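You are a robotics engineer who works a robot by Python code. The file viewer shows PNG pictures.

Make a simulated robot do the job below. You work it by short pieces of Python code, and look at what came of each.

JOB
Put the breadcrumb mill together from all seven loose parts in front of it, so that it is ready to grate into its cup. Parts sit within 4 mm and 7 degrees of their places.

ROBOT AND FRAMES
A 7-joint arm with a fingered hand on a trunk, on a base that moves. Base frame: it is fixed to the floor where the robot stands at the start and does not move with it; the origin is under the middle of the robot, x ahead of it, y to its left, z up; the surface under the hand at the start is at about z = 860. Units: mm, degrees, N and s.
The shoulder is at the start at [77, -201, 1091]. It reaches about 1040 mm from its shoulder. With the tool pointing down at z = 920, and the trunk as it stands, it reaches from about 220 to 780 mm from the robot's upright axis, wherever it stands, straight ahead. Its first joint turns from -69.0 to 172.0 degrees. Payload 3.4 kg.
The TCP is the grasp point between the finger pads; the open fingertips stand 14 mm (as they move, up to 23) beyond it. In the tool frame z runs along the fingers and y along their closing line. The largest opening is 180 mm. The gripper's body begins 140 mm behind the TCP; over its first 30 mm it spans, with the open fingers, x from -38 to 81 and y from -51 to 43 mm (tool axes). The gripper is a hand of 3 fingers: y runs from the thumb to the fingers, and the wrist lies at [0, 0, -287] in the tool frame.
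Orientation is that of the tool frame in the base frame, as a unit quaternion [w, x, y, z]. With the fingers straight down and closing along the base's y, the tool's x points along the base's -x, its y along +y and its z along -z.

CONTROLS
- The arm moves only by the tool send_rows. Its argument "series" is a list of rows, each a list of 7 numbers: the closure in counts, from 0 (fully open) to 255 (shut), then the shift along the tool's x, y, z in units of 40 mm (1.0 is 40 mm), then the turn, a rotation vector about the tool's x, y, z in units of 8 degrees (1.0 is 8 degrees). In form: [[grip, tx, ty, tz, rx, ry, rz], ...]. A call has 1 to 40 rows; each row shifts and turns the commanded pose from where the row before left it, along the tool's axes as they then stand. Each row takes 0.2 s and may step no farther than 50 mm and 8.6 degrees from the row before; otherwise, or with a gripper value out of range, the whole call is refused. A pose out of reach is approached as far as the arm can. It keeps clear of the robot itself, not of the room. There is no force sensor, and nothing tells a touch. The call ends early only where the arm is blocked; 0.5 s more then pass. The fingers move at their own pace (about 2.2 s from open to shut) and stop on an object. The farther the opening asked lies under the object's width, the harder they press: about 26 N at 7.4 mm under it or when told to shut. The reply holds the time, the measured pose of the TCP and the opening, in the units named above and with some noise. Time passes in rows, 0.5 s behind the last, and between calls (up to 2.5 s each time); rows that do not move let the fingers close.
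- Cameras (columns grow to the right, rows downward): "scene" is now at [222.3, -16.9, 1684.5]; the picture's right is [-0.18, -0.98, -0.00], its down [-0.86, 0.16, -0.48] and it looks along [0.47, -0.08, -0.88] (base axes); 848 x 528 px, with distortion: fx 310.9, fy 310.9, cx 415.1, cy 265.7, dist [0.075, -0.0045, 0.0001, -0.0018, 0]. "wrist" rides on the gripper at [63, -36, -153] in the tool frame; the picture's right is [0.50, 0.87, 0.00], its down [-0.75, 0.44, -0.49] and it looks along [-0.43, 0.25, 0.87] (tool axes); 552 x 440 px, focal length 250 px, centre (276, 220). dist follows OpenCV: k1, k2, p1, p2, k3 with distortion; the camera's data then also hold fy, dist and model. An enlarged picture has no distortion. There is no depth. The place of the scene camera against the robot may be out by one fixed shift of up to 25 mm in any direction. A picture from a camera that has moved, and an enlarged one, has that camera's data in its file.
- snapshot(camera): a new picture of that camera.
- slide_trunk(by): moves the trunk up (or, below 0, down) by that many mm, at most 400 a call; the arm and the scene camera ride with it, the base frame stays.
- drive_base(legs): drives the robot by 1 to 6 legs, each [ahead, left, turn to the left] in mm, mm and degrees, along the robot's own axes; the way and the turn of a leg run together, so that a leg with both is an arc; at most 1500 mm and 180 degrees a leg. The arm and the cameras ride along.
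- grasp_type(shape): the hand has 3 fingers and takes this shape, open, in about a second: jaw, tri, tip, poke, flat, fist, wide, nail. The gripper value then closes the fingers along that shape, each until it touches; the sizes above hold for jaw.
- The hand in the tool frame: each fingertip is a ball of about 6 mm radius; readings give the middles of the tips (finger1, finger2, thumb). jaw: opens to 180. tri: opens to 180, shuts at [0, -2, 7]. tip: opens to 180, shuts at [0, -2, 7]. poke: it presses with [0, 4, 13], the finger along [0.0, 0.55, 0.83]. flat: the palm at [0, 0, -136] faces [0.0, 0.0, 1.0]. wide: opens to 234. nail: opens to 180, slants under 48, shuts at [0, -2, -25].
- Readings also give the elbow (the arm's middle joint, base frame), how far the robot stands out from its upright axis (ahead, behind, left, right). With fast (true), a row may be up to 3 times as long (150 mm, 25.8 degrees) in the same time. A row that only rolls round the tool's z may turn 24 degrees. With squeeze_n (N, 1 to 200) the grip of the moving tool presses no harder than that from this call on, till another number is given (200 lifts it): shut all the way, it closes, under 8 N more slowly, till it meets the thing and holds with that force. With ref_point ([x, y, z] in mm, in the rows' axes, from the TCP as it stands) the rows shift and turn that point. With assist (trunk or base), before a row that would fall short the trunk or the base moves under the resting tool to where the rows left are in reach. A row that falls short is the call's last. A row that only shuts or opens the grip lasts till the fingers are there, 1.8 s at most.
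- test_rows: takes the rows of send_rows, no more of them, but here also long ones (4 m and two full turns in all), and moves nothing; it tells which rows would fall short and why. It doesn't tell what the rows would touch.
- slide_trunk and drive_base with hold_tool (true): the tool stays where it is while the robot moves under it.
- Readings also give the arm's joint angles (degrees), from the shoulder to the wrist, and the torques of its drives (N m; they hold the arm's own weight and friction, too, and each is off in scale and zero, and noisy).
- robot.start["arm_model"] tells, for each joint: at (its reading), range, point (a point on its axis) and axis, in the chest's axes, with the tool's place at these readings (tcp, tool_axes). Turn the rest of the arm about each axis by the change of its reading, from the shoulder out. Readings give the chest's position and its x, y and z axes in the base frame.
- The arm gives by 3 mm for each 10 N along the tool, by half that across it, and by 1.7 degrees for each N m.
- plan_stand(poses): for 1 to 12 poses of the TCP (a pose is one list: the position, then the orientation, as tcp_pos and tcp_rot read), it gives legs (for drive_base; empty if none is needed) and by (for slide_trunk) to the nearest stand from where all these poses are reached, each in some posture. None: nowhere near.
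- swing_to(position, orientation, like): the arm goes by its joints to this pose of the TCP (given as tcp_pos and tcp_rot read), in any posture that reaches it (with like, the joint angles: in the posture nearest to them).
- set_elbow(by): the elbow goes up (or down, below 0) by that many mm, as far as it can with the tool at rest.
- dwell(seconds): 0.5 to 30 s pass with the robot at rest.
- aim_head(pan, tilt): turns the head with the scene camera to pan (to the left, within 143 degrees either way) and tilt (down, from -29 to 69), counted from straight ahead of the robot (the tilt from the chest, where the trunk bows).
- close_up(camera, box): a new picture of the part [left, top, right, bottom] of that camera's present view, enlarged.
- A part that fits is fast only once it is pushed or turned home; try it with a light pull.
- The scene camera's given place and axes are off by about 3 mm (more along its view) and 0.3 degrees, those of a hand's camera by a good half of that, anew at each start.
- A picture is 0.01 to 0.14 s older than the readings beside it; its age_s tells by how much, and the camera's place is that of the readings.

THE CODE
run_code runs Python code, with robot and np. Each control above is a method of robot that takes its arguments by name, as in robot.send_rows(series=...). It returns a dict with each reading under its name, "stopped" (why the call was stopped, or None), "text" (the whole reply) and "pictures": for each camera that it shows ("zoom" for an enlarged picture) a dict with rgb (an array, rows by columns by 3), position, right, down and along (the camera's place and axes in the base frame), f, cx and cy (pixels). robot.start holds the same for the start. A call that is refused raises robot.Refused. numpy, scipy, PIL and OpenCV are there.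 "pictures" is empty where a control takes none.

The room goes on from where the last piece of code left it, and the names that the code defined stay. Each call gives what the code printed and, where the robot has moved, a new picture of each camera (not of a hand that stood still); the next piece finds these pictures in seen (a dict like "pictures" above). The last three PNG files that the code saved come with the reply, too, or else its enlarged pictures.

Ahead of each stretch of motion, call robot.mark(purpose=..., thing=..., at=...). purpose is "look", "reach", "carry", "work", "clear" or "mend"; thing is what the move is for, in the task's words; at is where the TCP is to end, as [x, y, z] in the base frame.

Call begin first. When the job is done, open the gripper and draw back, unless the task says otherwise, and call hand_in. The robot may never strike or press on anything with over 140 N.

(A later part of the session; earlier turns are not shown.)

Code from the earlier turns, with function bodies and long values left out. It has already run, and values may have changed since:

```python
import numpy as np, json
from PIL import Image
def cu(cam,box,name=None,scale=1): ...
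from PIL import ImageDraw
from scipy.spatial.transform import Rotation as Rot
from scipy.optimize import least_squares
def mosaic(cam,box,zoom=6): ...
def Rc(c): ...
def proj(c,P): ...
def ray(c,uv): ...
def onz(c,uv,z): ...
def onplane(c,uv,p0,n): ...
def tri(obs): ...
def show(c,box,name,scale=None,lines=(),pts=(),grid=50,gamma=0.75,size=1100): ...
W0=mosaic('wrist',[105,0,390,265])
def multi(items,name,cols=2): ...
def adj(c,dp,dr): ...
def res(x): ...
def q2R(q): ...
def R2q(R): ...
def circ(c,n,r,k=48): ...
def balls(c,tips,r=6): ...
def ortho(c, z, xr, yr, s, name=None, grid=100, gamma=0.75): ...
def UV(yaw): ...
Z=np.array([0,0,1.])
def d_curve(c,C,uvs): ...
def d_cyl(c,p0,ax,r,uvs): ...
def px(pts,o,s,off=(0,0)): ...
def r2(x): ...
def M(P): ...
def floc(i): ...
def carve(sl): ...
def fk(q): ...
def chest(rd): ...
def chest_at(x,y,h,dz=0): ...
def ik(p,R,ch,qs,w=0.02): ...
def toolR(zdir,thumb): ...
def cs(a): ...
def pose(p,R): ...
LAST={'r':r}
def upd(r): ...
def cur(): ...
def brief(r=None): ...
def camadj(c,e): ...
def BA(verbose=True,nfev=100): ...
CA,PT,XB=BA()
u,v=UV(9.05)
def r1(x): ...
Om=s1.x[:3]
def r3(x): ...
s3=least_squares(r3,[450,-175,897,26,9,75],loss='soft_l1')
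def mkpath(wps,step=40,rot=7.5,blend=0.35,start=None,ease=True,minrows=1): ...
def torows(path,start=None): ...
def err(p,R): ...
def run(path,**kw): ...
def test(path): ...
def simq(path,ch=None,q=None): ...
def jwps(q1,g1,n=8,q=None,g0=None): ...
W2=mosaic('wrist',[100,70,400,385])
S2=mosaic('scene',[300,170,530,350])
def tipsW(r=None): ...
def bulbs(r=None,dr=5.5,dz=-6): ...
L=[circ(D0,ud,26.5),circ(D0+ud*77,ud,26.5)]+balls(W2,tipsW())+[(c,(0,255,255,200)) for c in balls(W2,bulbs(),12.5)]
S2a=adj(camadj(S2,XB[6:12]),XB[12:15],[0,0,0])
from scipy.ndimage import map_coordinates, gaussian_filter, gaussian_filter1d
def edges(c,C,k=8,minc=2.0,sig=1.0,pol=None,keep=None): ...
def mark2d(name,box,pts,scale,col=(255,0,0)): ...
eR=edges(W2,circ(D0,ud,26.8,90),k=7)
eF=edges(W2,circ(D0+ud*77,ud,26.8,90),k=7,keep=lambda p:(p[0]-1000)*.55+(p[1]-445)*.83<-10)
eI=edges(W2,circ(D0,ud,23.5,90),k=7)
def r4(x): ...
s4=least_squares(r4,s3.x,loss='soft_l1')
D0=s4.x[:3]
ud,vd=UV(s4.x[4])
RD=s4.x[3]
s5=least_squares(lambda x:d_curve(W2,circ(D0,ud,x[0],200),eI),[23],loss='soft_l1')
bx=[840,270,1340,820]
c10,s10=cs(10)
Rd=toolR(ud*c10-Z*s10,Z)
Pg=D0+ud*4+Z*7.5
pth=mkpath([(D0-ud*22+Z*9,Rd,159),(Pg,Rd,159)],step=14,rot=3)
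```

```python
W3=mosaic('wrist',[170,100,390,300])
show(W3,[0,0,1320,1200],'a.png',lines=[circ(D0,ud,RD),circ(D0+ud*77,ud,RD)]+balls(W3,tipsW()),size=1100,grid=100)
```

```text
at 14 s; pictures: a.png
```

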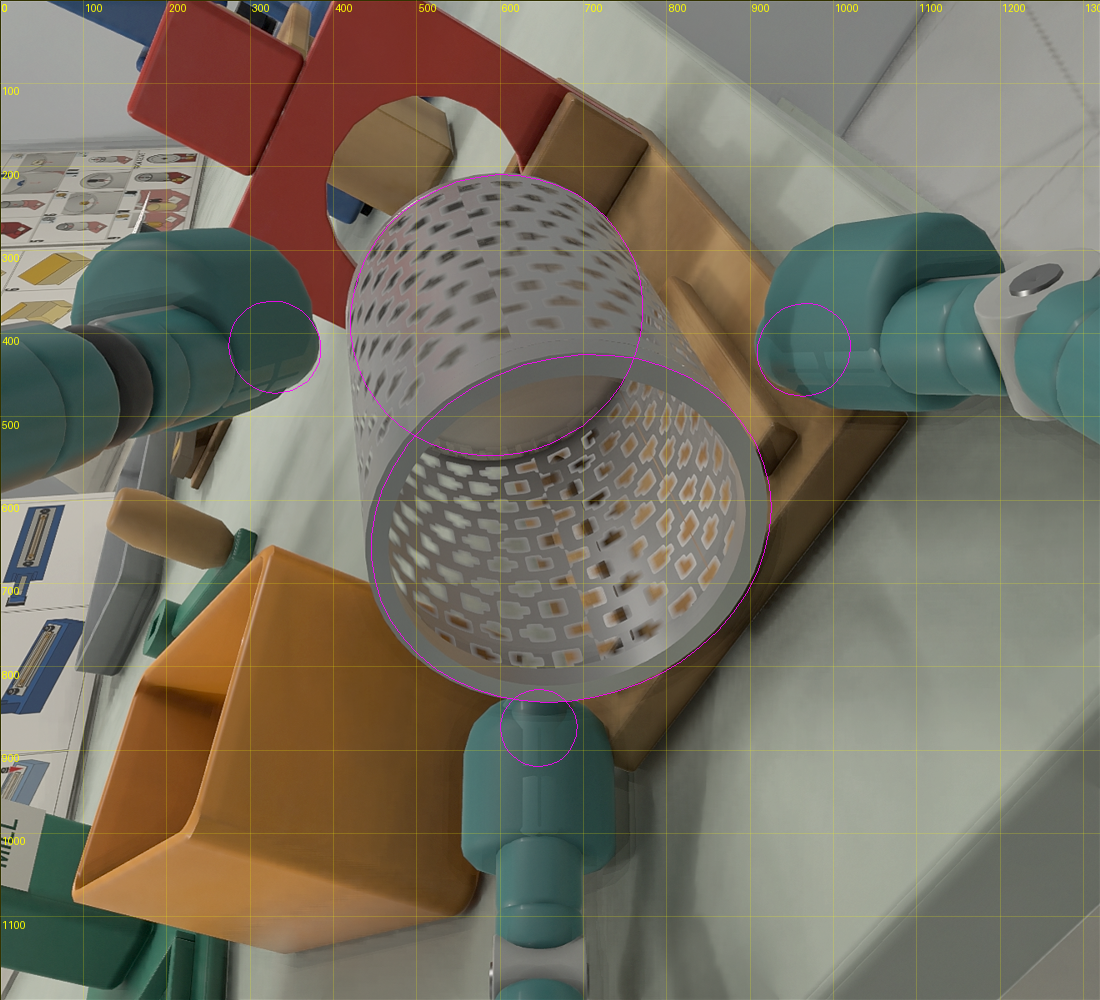

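```python
def grip(g,**kw):
    r=upd(robot.send_rows(series=[[g,0,0,0,0,0,0]],**kw));LAST['g']=g;brief();return r
grip(255)
for t in tipsW():print(np.array([ud,vd,Z])@(t-D0))
W4=mosaic('wrist',[190,110,370,280])
show(W4,[0,0,1080,1020],'a.png',lines=[circ(D0,ud,RD),circ(D0+ud*77,ud,RD)]+balls(W4,tipsW()),size=1000,grid=100)
```

```text
t 16.1 tcp [449.5, -172.8, 899.1] [-0.487, 0.582, -0.497, 0.42] w 49.2 
 tips [[27.6, 16.3, 6.8], [-27.4, 16.9, 6.4], [0.3, -26.0, 6.2]] 
 q [99.8, 57.8, -121.7, 119.5, -24.7, -56.8, -63.8] tau [22.65, -0.25, 8.25, 2.22, -0.02, -0.1, -0.11] 
 elbow [9.6, -512.1, 1069.6] base [-293.3, 1.5, -0.1] chest [-231.4, -5.1, 1093.6] [-200.0, 342.0]
[  6.98 -26.21 -11.75]
[  6.39  28.79 -12.54]
[13.63  1.31 29.89]
at 16 s; pictures: scene, wrist, a.png
```

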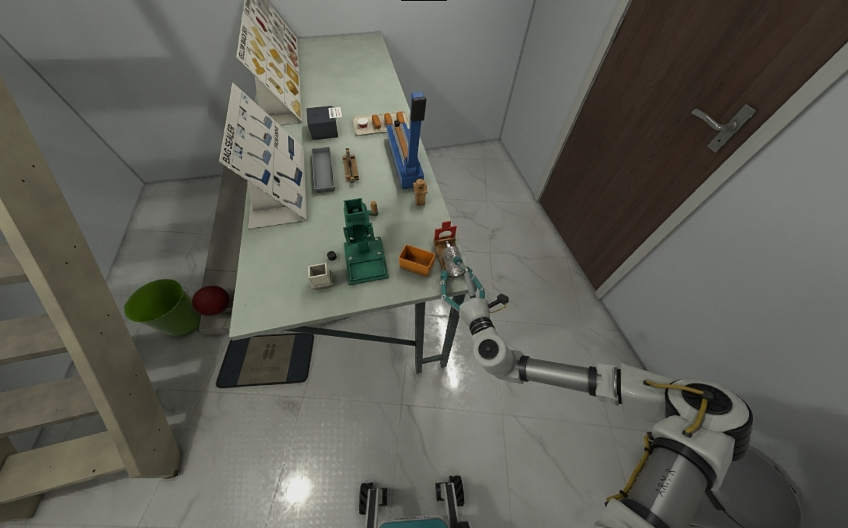

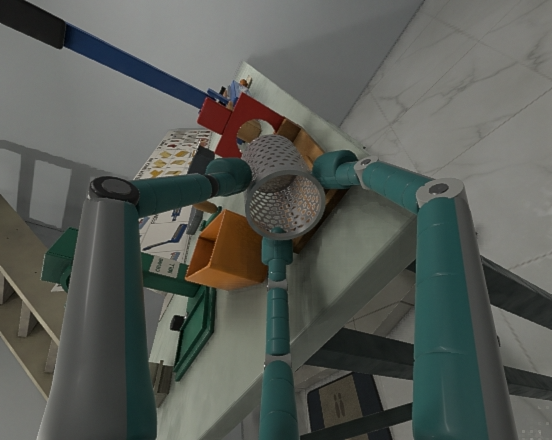

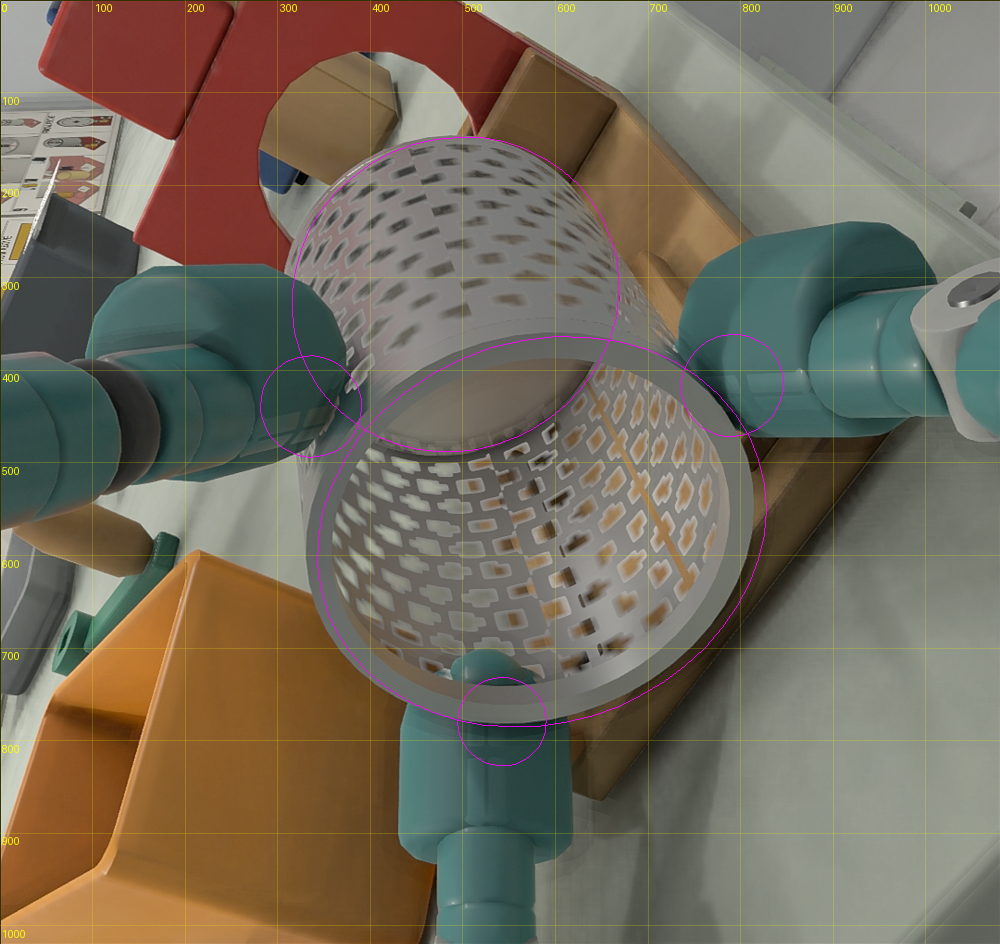

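```python
p,R=cur()
pth=mkpath([(p+Z*40-u*5,R,255)],step=12)
robot.mark(purpose='carry',thing='drum',at=[float(a) for a in pth[-1][0]])
run(pth)
W5=mosaic('wrist',[190,110,370,280]);S5=mosaic('scene',[400,210,541,298])
def scA(c): return adj(camadj(c,XB[6:12]),Rot.from_euler('z',c.get('head',0),degrees=True).as_matrix()@XB[12:15],[0,0,0])
p5,R5=cur();Dn=p5+R5@R.T@(D0-p);an=R5@R.T@ud
L=[circ(Dn,an,RD),circ(Dn+an*77,an,RD),np.array([Dn,Dn+an*118.5])]
show(W5,[0,0,1080,1020],'a.png',lines=L,size=1000,grid=100)
show(scA(S5),[100,0,600,520],'b.png',lines=L+balls(scA(S5),tipsW()),size=1000,grid=50)
```

```text
5 rows; err pos(u,v,z) [2.33 0.42 2.  ] rot(u,v,z) [ 0.14  0.45 -0.13]
t 17.5 tcp [446.8, -172.8, 941.1] [-0.485, 0.583, -0.5, 0.418] w 49.5 
 tips [[27.4, 16.6, 6.5], [-27.4, 16.9, 6.4], [-0.3, -25.0, 5.2]] 
 q [103.9, 59.8, -120.2, 123.7, -18.5, -56.6, -68.8] tau [26.27, -1.54, 10.08, 2.82, -0.46, -0.44, -0.31] 
 elbow [-0.8, -520.9, 1087.4] base [-293.3, 1.5, -0.1] chest [-231.1, -5.2, 1093.5] [-200.0, 342.0]
at 18 s; pictures: scene, wrist, a.png, b.png
```

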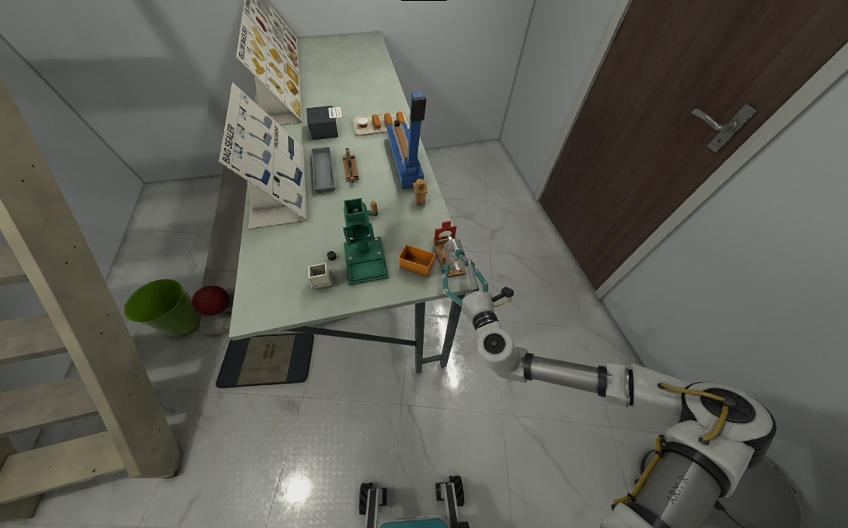

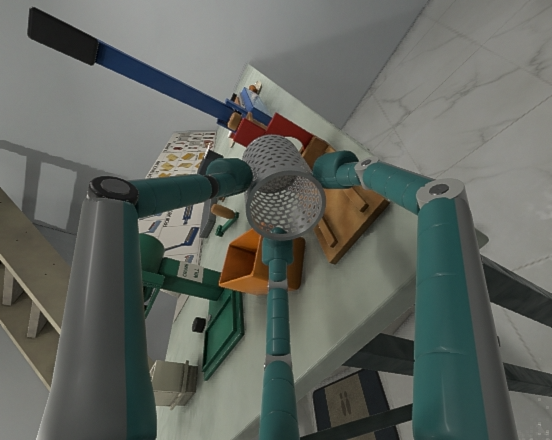

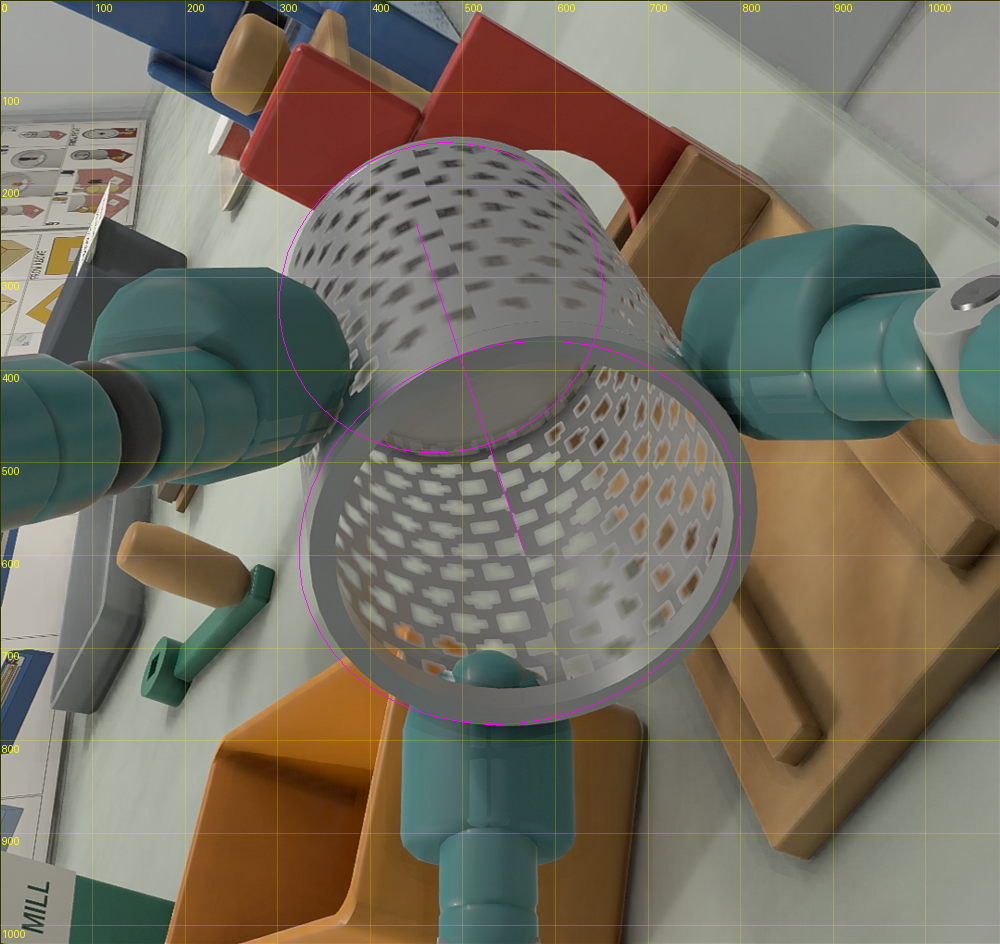

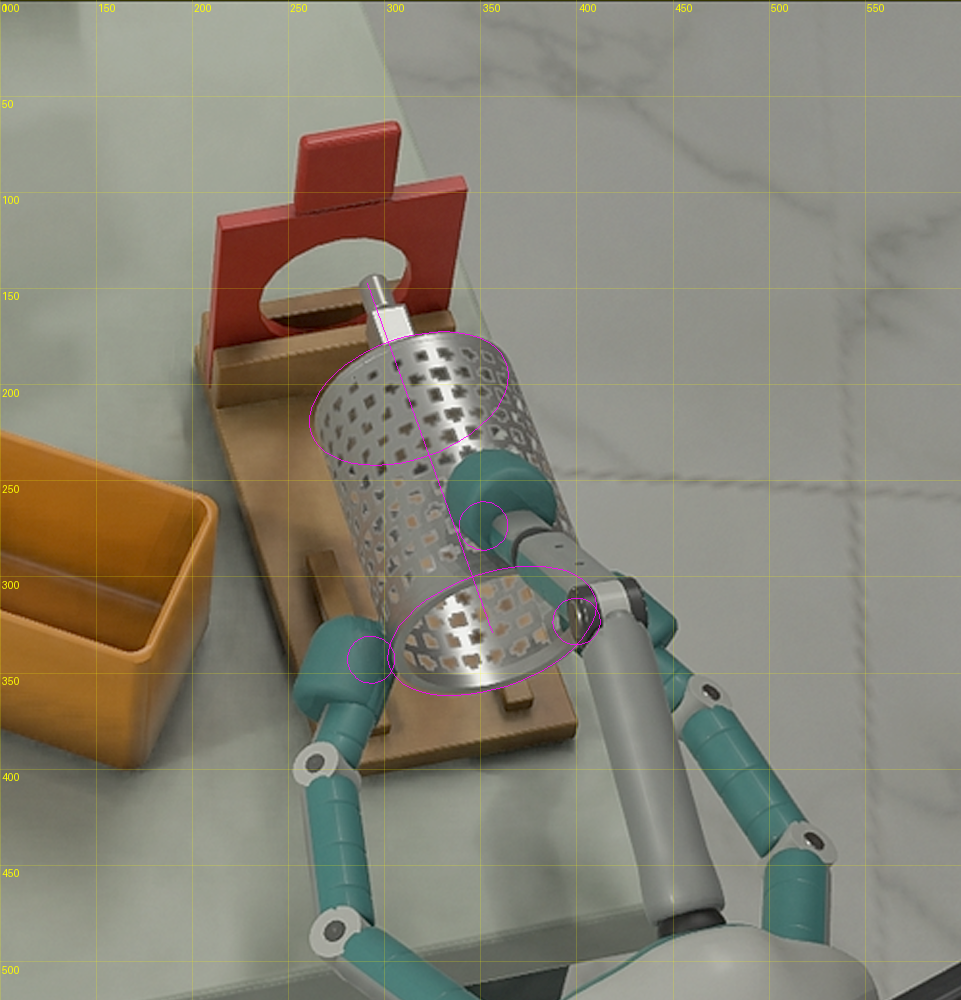

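```python
ca,sa=cs(29.48);c30,s30=cs(30)
RCT=np.array([[s30,c30,0],[-ca*c30,ca*s30,-sa],[-sa*c30,sa*s30,ca]])  # cam axes in tool frame (rows)
PCT=np.array([62.7,-36.2,-153.])
def toolof(c):
    R=Rc(c).T@RCT;return c['position']-R@PCT,R
for nm,c,rd in(('W0',W0,robot.start),('W5',W5,LAST['r'])):
    a,B=toolof(c);print(nm,a-rd['tcp_pos'],np.degrees(Rot.from_matrix(B@q2R(rd['tcp_rot']).T).as_rotvec()))
print(LAST['r']['pictures']['wrist']['position'],seen['wrist']['position'],W5['position'],[robot.close_up(camera='wrist',box=[0,0,100,100])['pictures']['zoom']['position'] for i in range(2)])
print(toolof(W4)[0],p,toolof(W3)[0])
def fitdrum(c,D,a,show_=None,extra=None):
    for it,k in enumerate((14,6,4)):
        q0_=proj(c,D)[0];q1_=proj(c,D+a*77)[0];dirv=(q1_-q0_)/np.linalg.norm(q1_-q0_)
        tp=proj(c,tipsW())
        far=lambda p_,d=75:np.min(np.linalg.norm(tp-p_,axis=1))>d
        eR=edges(c,circ(D,a,RD,120),k=k,keep=far);eI=edges(c,circ(D,a,24.13,120),k=k,keep=far)
        eF=edges(c,circ(D+a*76.9,a,RD,120),k=k,keep=lambda p_:(p_-q1_)@dirv>50 and far(p_,140))
        b=np.cross(Z,a);b/=np.linalg.norm(b);cc=np.cross(a,b)
        def f(x):
            aa=a+b*x[3]+cc*x[4];aa/=np.linalg.norm(aa);return D+x[:3],aa
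        def rr(x):
            P,aa=f(x);return np.r_[d_curve(c,circ(P,aa,RD,200),eR),d_curve(c,circ(P,aa,24.13,200),eI)*.5,d_curve(c,circ(P+aa*76.9,aa,RD,200),eF)]
        s=least_squares(rr,np.zeros(5),loss='cauchy',f_scale=1 if it else 3,x_scale=[1,1,1,.01,.01]);D,a=f(s.x)
    print('fit',np.median(abs(s.fun)),len(eR),len(eF))
    if show_:
        bx=[int(q0_[0]-330),int(q0_[1]-480),int(q0_[0]+330),int(q0_[1]+240)];show(c,bx,show_,scale=1.5,lines=[circ(D,a,RD),circ(D+a*76.9,a,RD)],grid=0);mark2d(show_,bx,np.r_[eR,eF,eI],1.5)
    return D,a
p4,R4=toolof(W4);p5,R5=toolof(W5)
Dn,an=fitdrum(W5,p5+R5@R4.T@(D0-p4+Z*1.2),R5@R4.T@ud,'a.png')
Dt=R5.T@(Dn-p5);at=R5.T@an;print('in tool',Dt,at,'world axis',an@u,an@v,an[2])
```

```text
W0 [-0.07 -1.01 -0.  ] [ 0.08 -0.07  0.07]
W5 [ 0.29 -2.53  1.29] [-0.11 -0.1   0.04]
Traceback (most recent call last):
  File "code32", line 9, in <module>
    print(LAST['r']['pictures']['wrist']['position'],seen['wrist']['position'],W5['position'],[robot.close_up(camera='wrist',box=[0,0,100,100])['pictures']['zoom']['position'] for i in range(2)])
          ~~~~~~~~~~~~~~~~~~~~~^^^^^^^^^
KeyError: 'wrist'
at 18 s; pictures: none, as the robot has not moved
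```

```python
print(seen['wrist']['position'],W5['position'],[robot.close_up(camera='wrist',box=[0,0,100,100])['pictures']['zoom']['position'] for i in range(3)])
print('W4',toolof(W4)[0],p,'W3',toolof(W3)[0],'W2',toolof(W2)[0])
rs=robot.snapshot(camera='wrist');print(rs['text'],list(rs))
def fitdrum(c,D,a,show_=None,extra=None):
    for it,k in enumerate((14,6,4)):
        q0_=proj(c,D)[0];q1_=proj(c,D+a*77)[0];dirv=(q1_-q0_)/np.linalg.norm(q1_-q0_)
        tp=proj(c,tipsW())
        far=lambda p_,d=75:np.min(np.linalg.norm(tp-p_,axis=1))>d
        eR=edges(c,circ(D,a,RD,120),k=k,keep=far);eI=edges(c,circ(D,a,24.13,120),k=k,keep=far)
        eF=edges(c,circ(D+a*76.9,a,RD,120),k=k,keep=lambda p_:(p_-q1_)@dirv>50 and far(p_,140))
        b=np.cross(Z,a);b/=np.linalg.norm(b);cc=np.cross(a,b)
        def f(x):
            aa=a+b*x[3]+cc*x[4];aa/=np.linalg.norm(aa);return D+x[:3],aa
        def rr(x):
            P,aa=f(x);return np.r_[d_curve(c,circ(P,aa,RD,200),eR),d_curve(c,circ(P,aa,24.13,200),eI)*.5,d_curve(c,circ(P+aa*76.9,aa,RD,200),eF)]
        s=least_squares(rr,np.zeros(5),loss='cauchy',f_scale=1 if it else 3,x_scale=[1,1,1,.01,.01]);D,a=f(s.x)
    print('fit',np.median(abs(s.fun)),len(eR),len(eF))
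    if show_:
        bx=[int(q0_[0]-330),int(q0_[1]-480),int(q0_[0]+330),int(q0_[1]+240)];show(c,bx,show_,scale=1.5,lines=[circ(D,a,RD),circ(D+a*76.9,a,RD)],grid=0);mark2d(show_,bx,np.r_[eR,eF,eI],1.5)
    return D,a
p4,R4=toolof(W4);p5,R5=toolof(W5)
Dn,an=fitdrum(W5,p5+R5@R4.T@(D0-p4+Z*1.2),R5@R4.T@ud,'a.png')
Dt=R5.T@(Dn-p5);at=R5.T@an;print('in tool',Dt,at,'world axis',an@u,an@v,an[2])
```

```text
[ 314.1 -258.8 1005.6] [ 314.1 -258.8 1005.6] [array([ 314.1, -258.8, 1005.6]), array([ 314.1, -258.8, 1005.6]), array([ 314.1, -258.8, 1005.6])]
W4 [ 452.24 -172.43  901.45] [ 449.5 -172.8  899.1] W3 [ 450.73 -174.38  900.27] W2 [ 390.4  -182.43  918.56]
taken ['stopped', 'text', 'taken', 'pictures']
fit 0.20232367989714992 84 45
in tool [ 0.89  7.66 -4.14] [ 0.   -0.17  0.98] world axis 0.9999663519892886 -0.006964095058472199 -0.0043354664398243484
at 18 s; pictures: a.png
```

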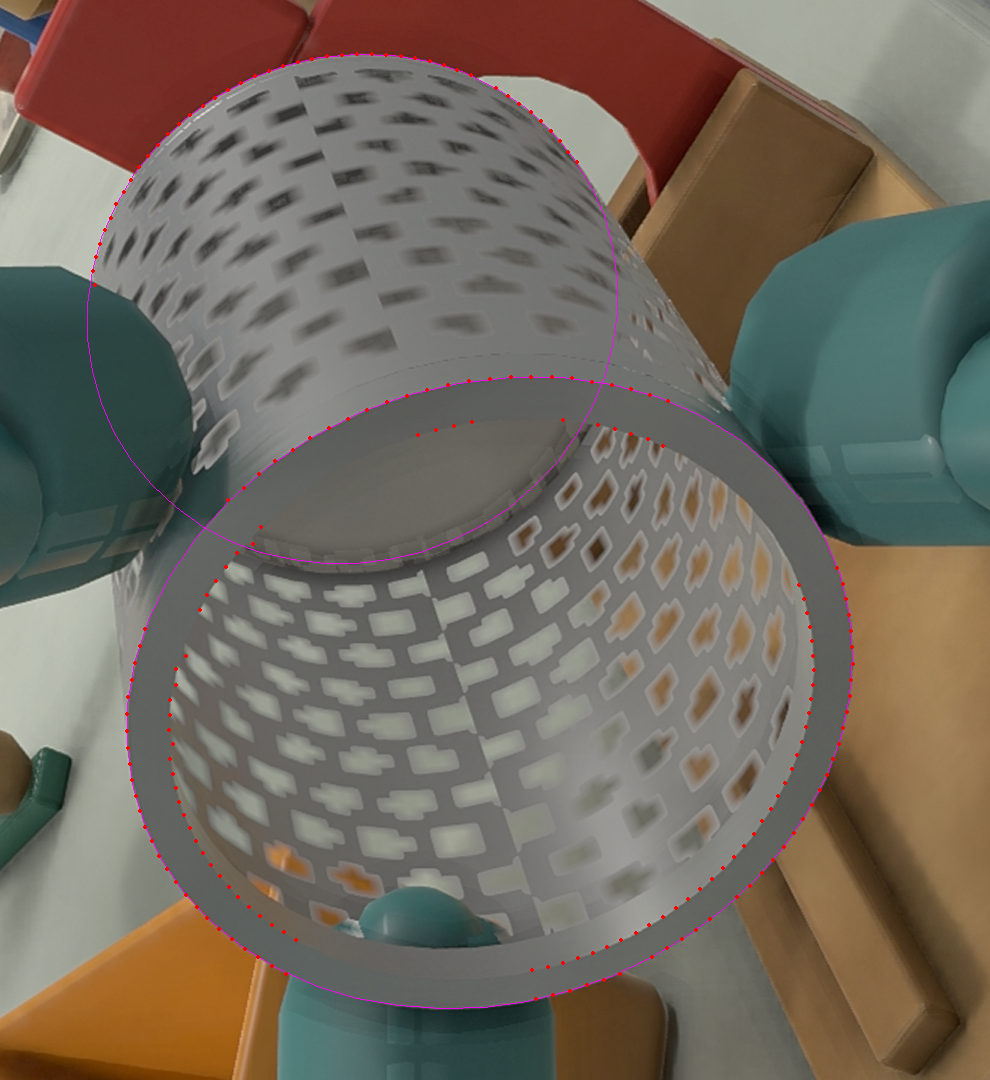

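```python
def camnow():
    c=robot.close_up(camera='wrist',box=[0,0,100,100])['pictures']['zoom'];return c
def cur(): return toolof(camnow())
def W_(m): return Om+u*m[0]+v*m[1]+Z*m[2]
def M(P): P=np.array(P)-Om; return np.array([P@u,P@v,P[2]])
def minrot(a,b):
    a=a/np.linalg.norm(a);b=b/np.linalg.norm(b);c=np.cross(a,b);n=np.linalg.norm(c)
    return np.eye(3) if n<1e-9 else Rot.from_rotvec(c/n*np.arctan2(n,a@b)).as_matrix()
p,R=cur();Ri=minrot(R@at,u)@R
def drumat(m,R=None): R=Ri if R is None else R; return W_(m)-R@Dt
pth=mkpath([(drumat((-150,-235,-15)),Ri,255),(drumat((-155,0,0)),Ri,255),(drumat((-94,0,0)),Ri,255)],step=30,blend=[.45,.3])
print([tuple(M(a[0]+a[1]@(Dt+at*118.5)).round()) for a in pth[-7:]].__repr__().replace('np.float64',''))
t=robot.test_rows(series=torows(pth))['text'];print(t)
if 'every row' in t:
    robot.mark(purpose='carry',thing='drum',at=[float(a) for a in pth[-1][0]])
    run(pth)
    W6=mosaic('wrist',[170,60,390,270]);S6=mosaic('scene',[300,180,441,290]);S6a=scA(S6)
    p6,R6=toolof(W6);Dn,an=fitdrum(W6,p6+R6@Dt,R6@at);print(M(Dn),an@v,an[2],R6.T@(Dn-p6),R6.T@an)
    L=[circ(Dn,an,RD),circ(Dn+an*76.9,an,RD),(circ(Om,u,27.85),(0,255,255,220))]
    show(W6,[150,0,1150,1000],'a.png',lines=L,pts=list(PT.values()),size=1200,grid=50,gamma=.6)
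    show(S6a,[120,60,620,560],'b.png',lines=L,pts=list(PT.values()),size=1100,grid=50,gamma=.6)
```

```text
[((-35.0), (-89.0), (-6.0)), ((-35.0), (-61.0), (-4.0)), ((-34.0), (-33.0), (-2.0)), ((-27.0), (-6.0), (-0.0)), ((-2.0), (-0.0), (0.0)), ((16.0), (-0.0), (0.0)), ((25.0), (-0.0), (0.0))]
every row is in reach
fingertips at the last pose, as now bent (base frame): [[443.0, 69.0, 999.0], [434.0, 122.0, 1000.0], [443.0, 96.0, 1041.0]]
14 rows; err pos(u,v,z) [-0.44  2.    2.8 ] rot(u,v,z) [ 0.01 -0.21  0.07]
t 21.6 tcp [434.0, 95.5, 1018.3] [-0.489, 0.583, -0.495, 0.419] w 49.7 
 tips [[27.4, 16.6, 6.5], [-27.4, 16.9, 6.4], [-0.3, -25.0, 5.2]] 
 q [108.2, 19.9, -111.0, 118.3, 5.8, -85.1, -71.5] tau [30.79, -1.2, 10.71, 0.34, -0.69, -0.34, -0.19] 
 elbow [153.6, -303.6, 1129.5] base [-293.3, 1.5, -0.1] chest [-230.5, -2.6, 1094.6] [-200.0, 342.0]
fit 0.201226051706901 87 45
[-94.29   1.91   2.89] 0.0036476123657967928 -0.0075267799879059315 [ 0.98  7.53 -4.04] [-0.   -0.16  0.99]
at 22 s; pictures: scene, wrist, a.png, b.png
```

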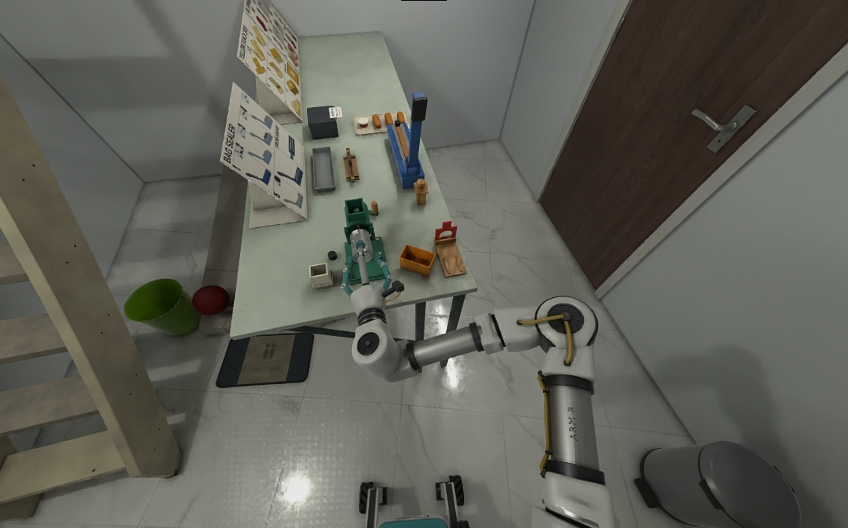

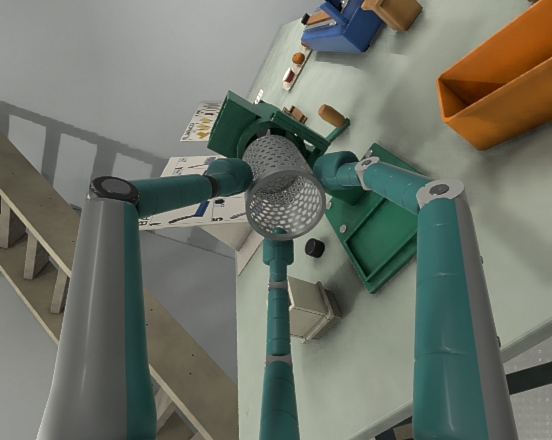

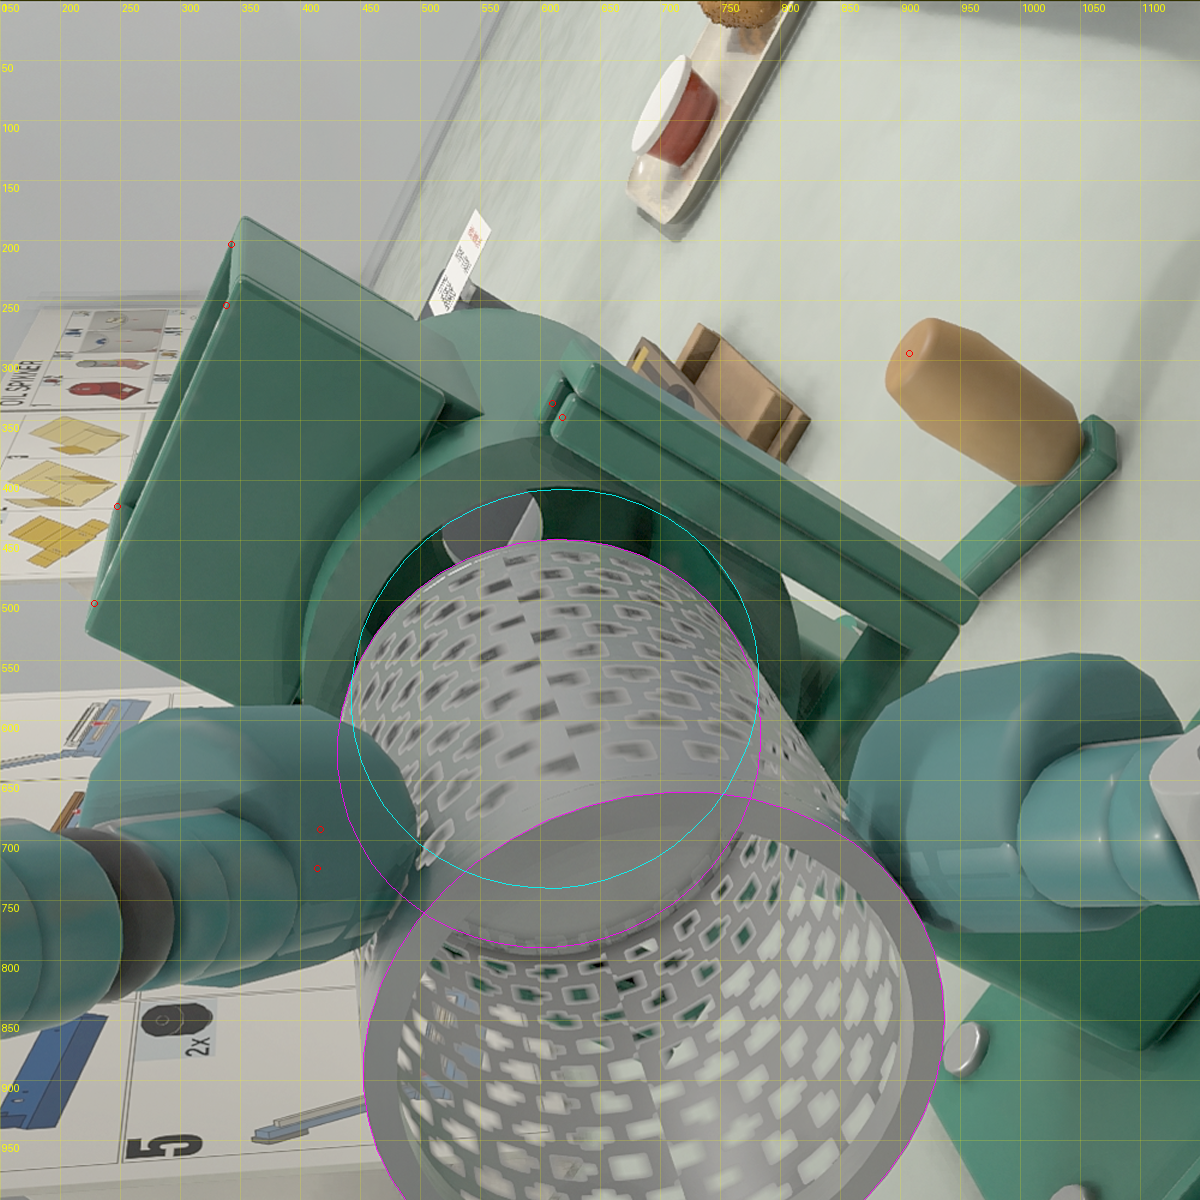

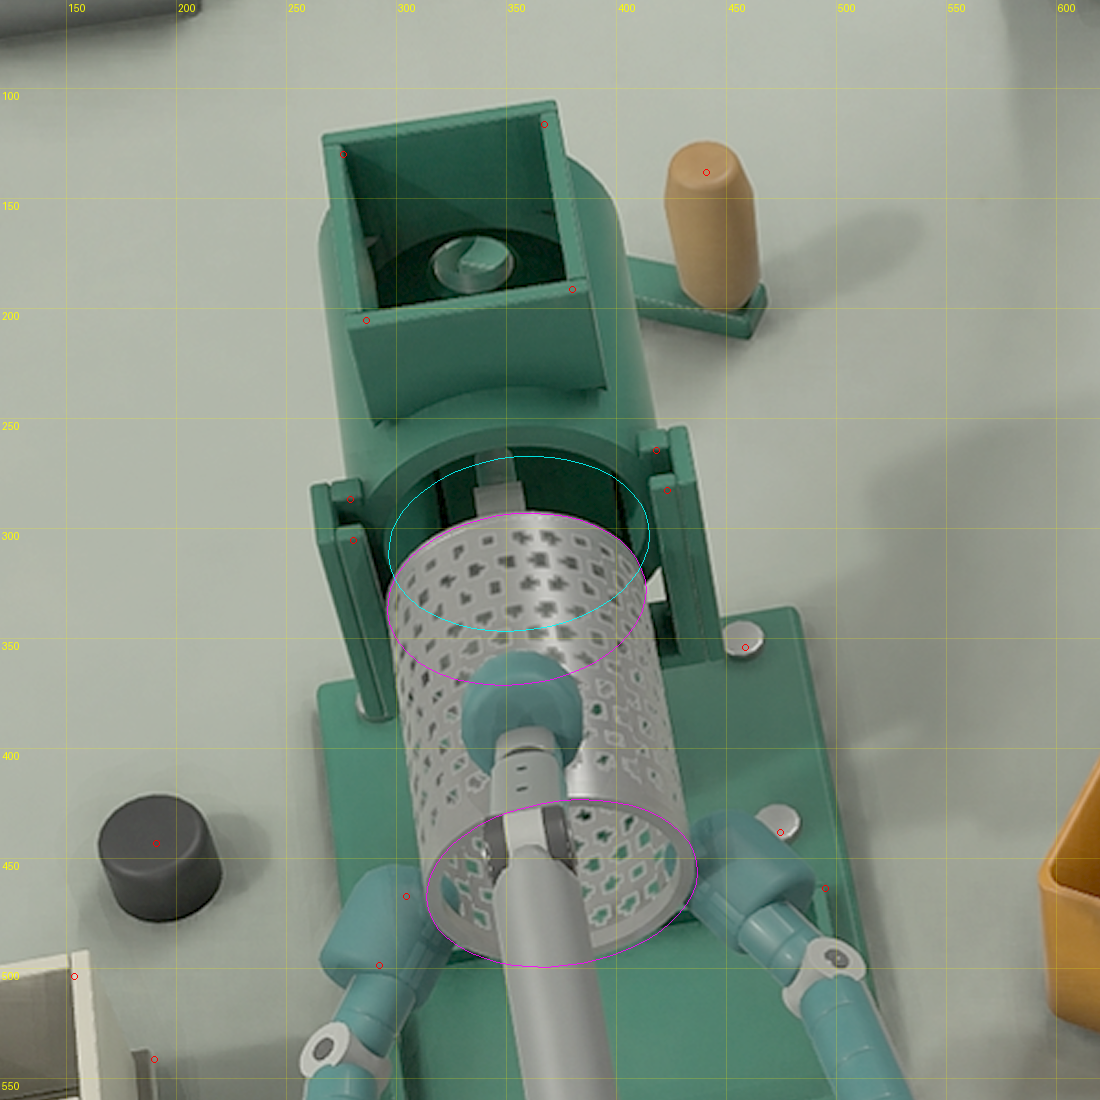

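```python
def shiftcam(c,d):
    c=dict(c);c['cx']+=d[0];c['cy']+=d[1];return c
qd=proj(S6a,Dn+an*76.9)[0];qr=proj(S6a,Dn)[0]
e1=edges(S6a,circ(Dn+an*76.9,an,RD,90),k=4,keep=lambda p:p[1]<qd[1]-5);e2=edges(S6a,circ(Dn,an,RD,90),k=4,keep=lambda p:p[1]>qr[1]+18 and not 345<p[0]<400)
s=least_squares(lambda d:np.r_[d_curve(shiftcam(S6a,d),circ(Dn+an*76.9,an,RD,200),e1),d_curve(shiftcam(S6a,d),circ(Dn,an,RD,200),e2)],[0,0],loss='cauchy');print('scene shift',s.x)
S6b=shiftcam(S6a,s.x)
O1=Om+u*2
for k in(5,3):
    ew=edges(W6,circ(O1,u,27.85,120),k=k,keep=lambda p:(p[1]<470 or (p[0]<500 and p[1]<530)) and p[0]<715,minc=1)
    es=edges(S6b,circ(O1,u,27.85,90),k=k-1,keep=lambda p:p[1]<290 and p[0]<405,minc=1)
    s=least_squares(lambda x:np.r_[d_curve(W6,circ(x,u,27.85,200),ew),d_curve(S6b,circ(x,u,27.85,200),es)],O1,loss='cauchy');O1=s.x;print(M(O1),np.median(abs(s.fun)))
s=least_squares(lambda x:np.r_[d_curve(W6,circ(x[:3],u,x[3],200),ew),d_curve(S6b,circ(x[:3],u,x[3],200),es)],np.r_[O1,28],loss='cauchy');print('free r',M(s.x[:3]),s.x[3])
multi([(W6,[400,340,820,760],{'lines':[circ(O1,u,27.85)],'gamma':.5,'grid':0}),(S6b,[270,230,440,400],{'lines':[circ(O1,u,27.85),circ(Dn+an*76.9,an,RD)],'gamma':.5,'grid':0})],'a.png')
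print('drum face rel',M(Dn+an*76.9)-M(O1))
```

```text
scene shift [-0.99 -1.01]
[ 2.53  0.18 -0.12] 0.13320821727422744
[ 2.56  0.18 -0.13] 0.10853688334740304
free r [ 2.52  0.26 -0.22] 27.95855240356825
drum face rel [-19.95   2.01   2.44]
at 22 s; pictures: a.png
```

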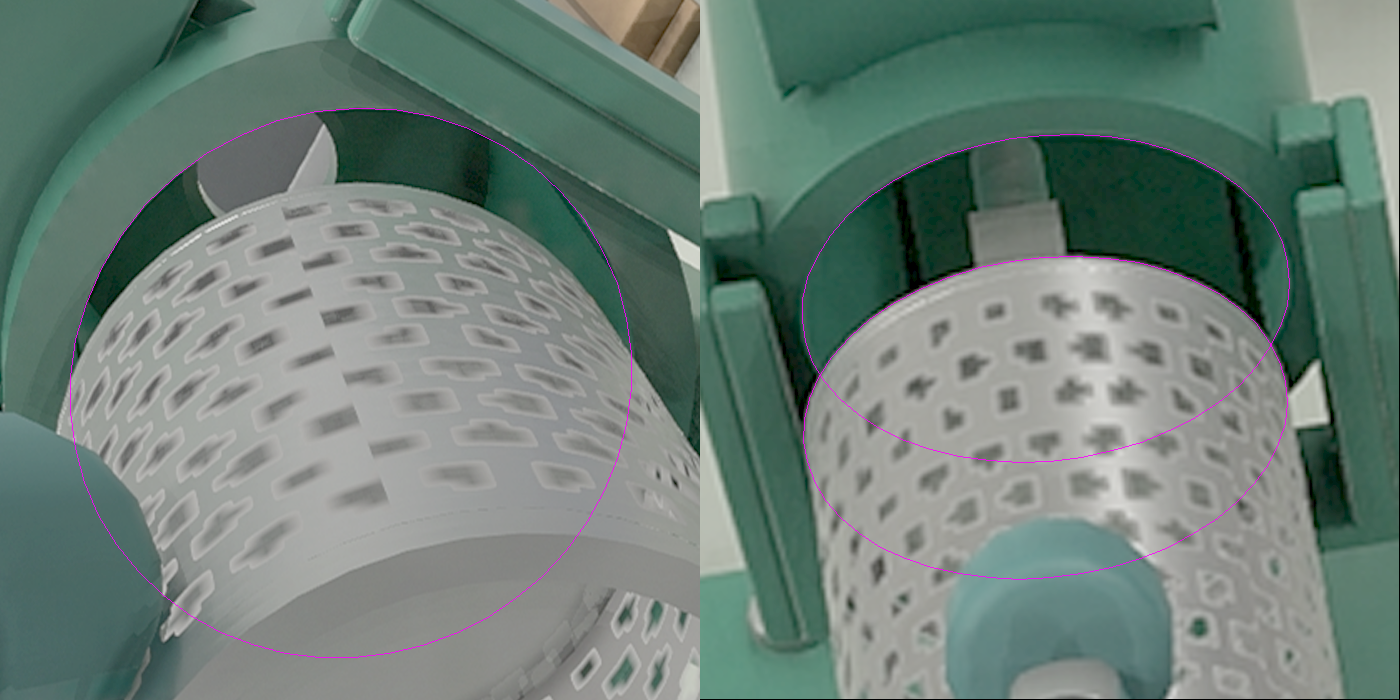

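```python
Dt=R6.T@(Dn-p6);at=R6.T@an
p,R=cur();Ri=minrot(R@at,u)@R
def faceat(m,R=None): R=Ri if R is None else R; return O1+u*m[0]+v*m[1]+Z*m[2]-R@(Dt+at*76.9)
def facenow():
    p,R=cur();return M(p+R@(Dt+at*76.9))-M(O1),np.degrees([(R@at)@v,(R@at)[2]])
pth=mkpath([(faceat((-12,0,0)),Ri,255),(faceat((-3,0,0)),Ri,255)],step=6)
robot.mark(purpose='carry',thing='drum',at=[float(a) for a in pth[-1][0]])
run(pth);print(facenow())
W7=mosaic('wrist',[220,110,340,250]);p7,R7=toolof(W7)
Dn=p7+R7@Dt;an=R7@at
show(W7,[0,0,720,840],'a.png',lines=[circ(Dn,an,RD),circ(Dn+an*76.9,an,RD),(circ(O1,u,27.85),(0,255,255,220))],size=1200,grid=0,gamma=.5)
```

```text
5 rows; err pos(u,v,z) [-0.78 -2.28 -2.15] rot(u,v,z) [ 0.45 -0.07  0.21]
t 23.1 tcp [450.6, 94.7, 1014.3] [-0.493, 0.579, -0.495, 0.42] w 49.7 
 tips [[27.4, 16.6, 6.5], [-27.2, 16.7, 7.4], [-0.3, -25.0, 5.2]] 
 q [108.9, 19.6, -112.1, 115.5, 5.2, -82.5, -70.2] tau [31.31, -0.65, 10.23, -1.12, -0.77, -0.33, -0.2] 
 elbow [155.6, -305.2, 1125.1] base [-293.3, 1.5, -0.1] chest [-229.6, -2.8, 1092.2] [-200.0, 342.0]
(array([-3.77, -1.96, -2.07]), array([0.21, 0.07]))
at 23 s; pictures: scene, wrist, a.png
```

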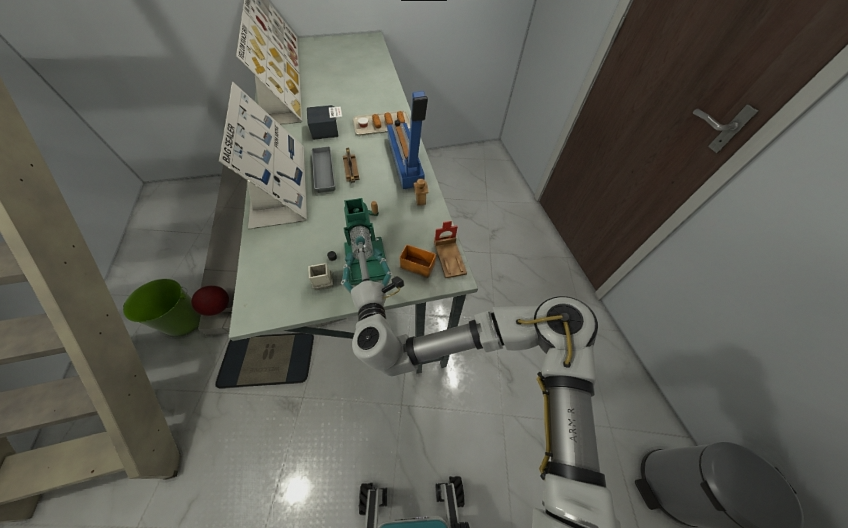

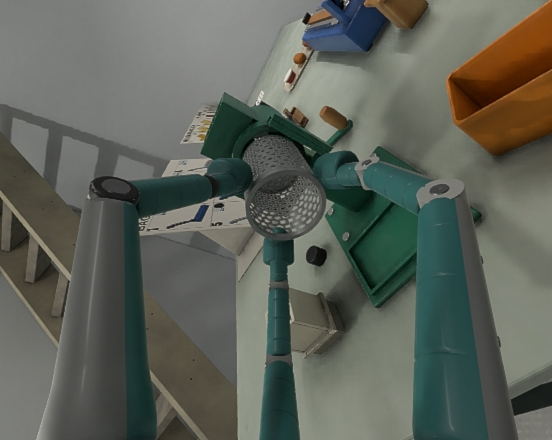

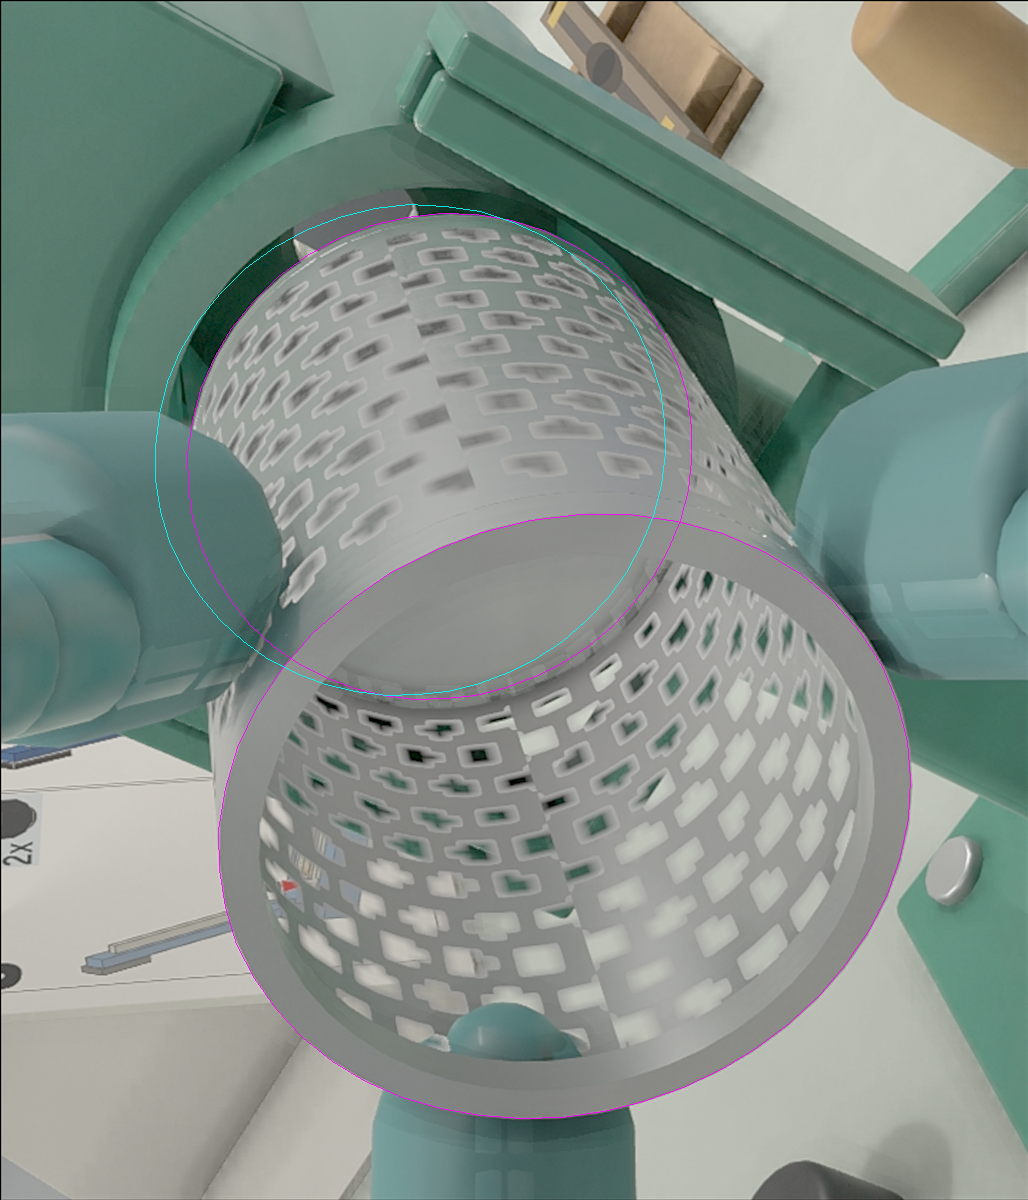

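```python
S7=mosaic('scene',[300,180,441,268]);S7a=scA(S7)
F=Dn+an*76.9
qd=proj(S7a,F)[0];qr=proj(S7a,Dn)[0]
for k in(8,3):
    qd=proj(S7a,F)[0];qr=proj(S7a,Dn)[0]
    e2=edges(S7a,circ(Dn,an,RD,90),k=k,keep=lambda p:abs(p[0]-qr[0]-10)>30);e1=edges(S7a,circ(F,an,RD,90),k=min(k,4),keep=lambda p:p[1]<qd[1]-5) if k<8 else np.zeros((0,2))
    s=least_squares(lambda d:np.r_[d_curve(shiftcam(S7a,d),circ(F,an,RD,200),e1) if len(e1) else [],d_curve(shiftcam(S7a,d),circ(Dn,an,RD,200),e2)],[0,0],loss='cauchy');S7a=shiftcam(S7a,s.x);print('scene shift',s.x)
O2=F+u*3
qo=proj(W7,O2)[0];qs=proj(S7a,O2)[0]
for k in(4,3):
    ew=edges(W7,circ(O2,u,27.85,120),k=k,keep=lambda p:p[1]<qo[1]-70 and p[0]<qo[0]+90,minc=1)
    es=edges(S7a,circ(O2,u,27.85,90),k=2,keep=lambda p:p[1]<qs[1]-20,minc=1)
    s=least_squares(lambda x:np.r_[d_curve(W7,circ(x,u,27.85,200),ew),d_curve(S7a,circ(x,u,27.85,200),es)],O2,loss='cauchy');O2=s.x;print(M(F)-M(O2),np.median(abs(s.fun)))
multi([(W7,[80,80,520,520],{'lines':[circ(O2,u,27.85)],'gamma':.5,'grid':0}),(S7a,[270,220,440,390],{'lines':[circ(O2,u,27.85),circ(F,an,RD)],'gamma':.5,'grid':0})],'a.png')
```

```text
scene shift [-6.33 -2.97]
scene shift [-0.05  0.54]
[-4.36  0.12  0.41] 0.05997735322581961
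[-4.69  0.26  0.53] 0.17900035300824169
at 23 s; pictures: a.png
```

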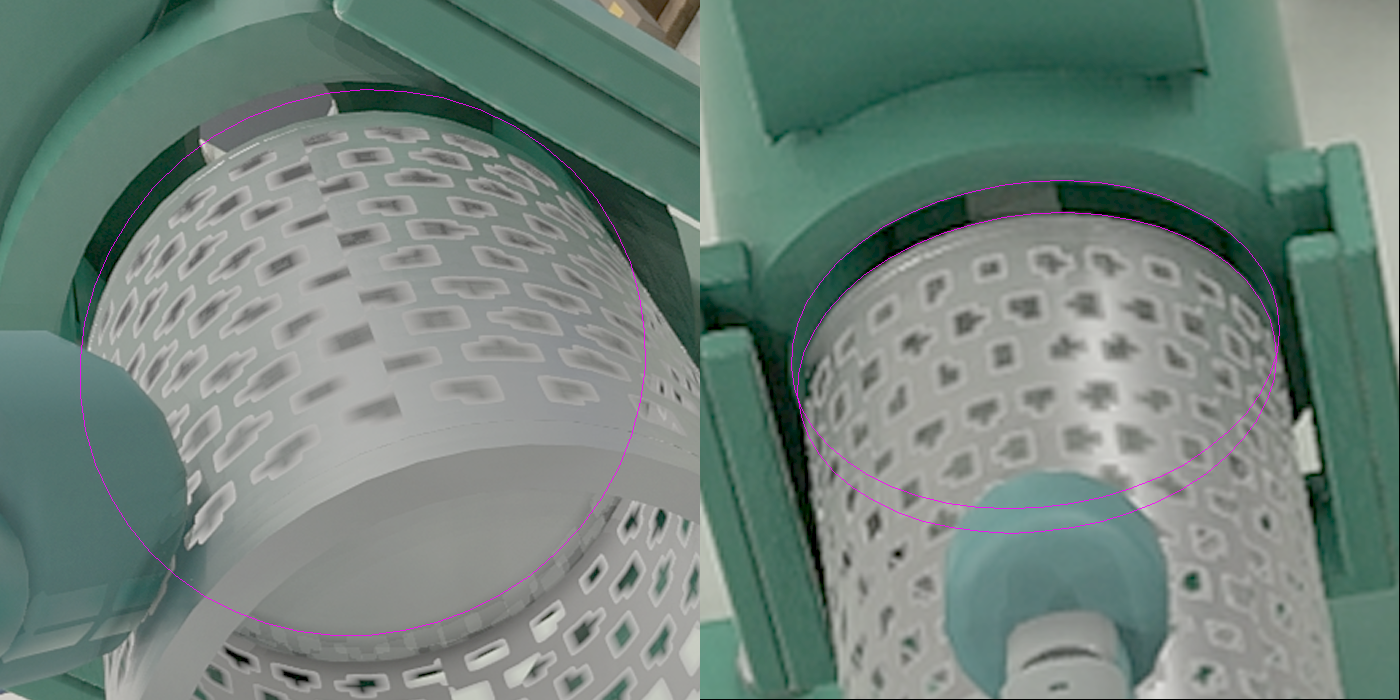

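```python
O2=F+u*3.5+Z*1
for k in(9,4,3):
    qo=proj(W7,O2)[0]
    ew=edges(W7,circ(O2,u,27.85,160),k=k,keep=lambda p:p[1]<qo[1]-60 and p[0]<qo[0]+45,minc=1,pol=np.array([1,1,1.])*(-1 if k<0 else 1)*POL) if 'POL' in globals() else None
    if ew is None:
        a=[edges(W7,circ(O2,u,27.85,160),k=k,keep=lambda p:p[1]<qo[1]-60 and p[0]<qo[0]+45,minc=1,pol=np.array([1,1,1.])*sg) for sg in(1,-1)]
        rr_=[np.median(np.linalg.norm(e-qo,axis=1)) for e in a];POL=(1,-1)[int(np.argmax(rr_))];ew=a[int(np.argmax(rr_))]
    s=least_squares(lambda x:np.r_[d_curve(W7,circ(x,u,27.85,200),ew),d_curve(S7a,circ(x,u,27.85,200),es)],O2,loss='cauchy');O2=s.x;print(len(ew),M(F)-M(O2),np.median(abs(s.fun)))
multi([(W7,[80,80,520,520],{'lines':[circ(O2,u,27.85)],'gamma':.5,'grid':0}),(S7a,[270,220,440,390],{'lines':[circ(O2,u,27.85),circ(F,an,RD)],'gamma':.5,'grid':0})],'a.png')
```

```text
35 [-2.32  0.51 -2.  ] 0.1839979740744266
35 [-2.31  0.51 -2.02] 0.19642364572681742
35 [-2.31  0.51 -2.02] 0.17948489911709709
at 23 s; pictures: a.png
```

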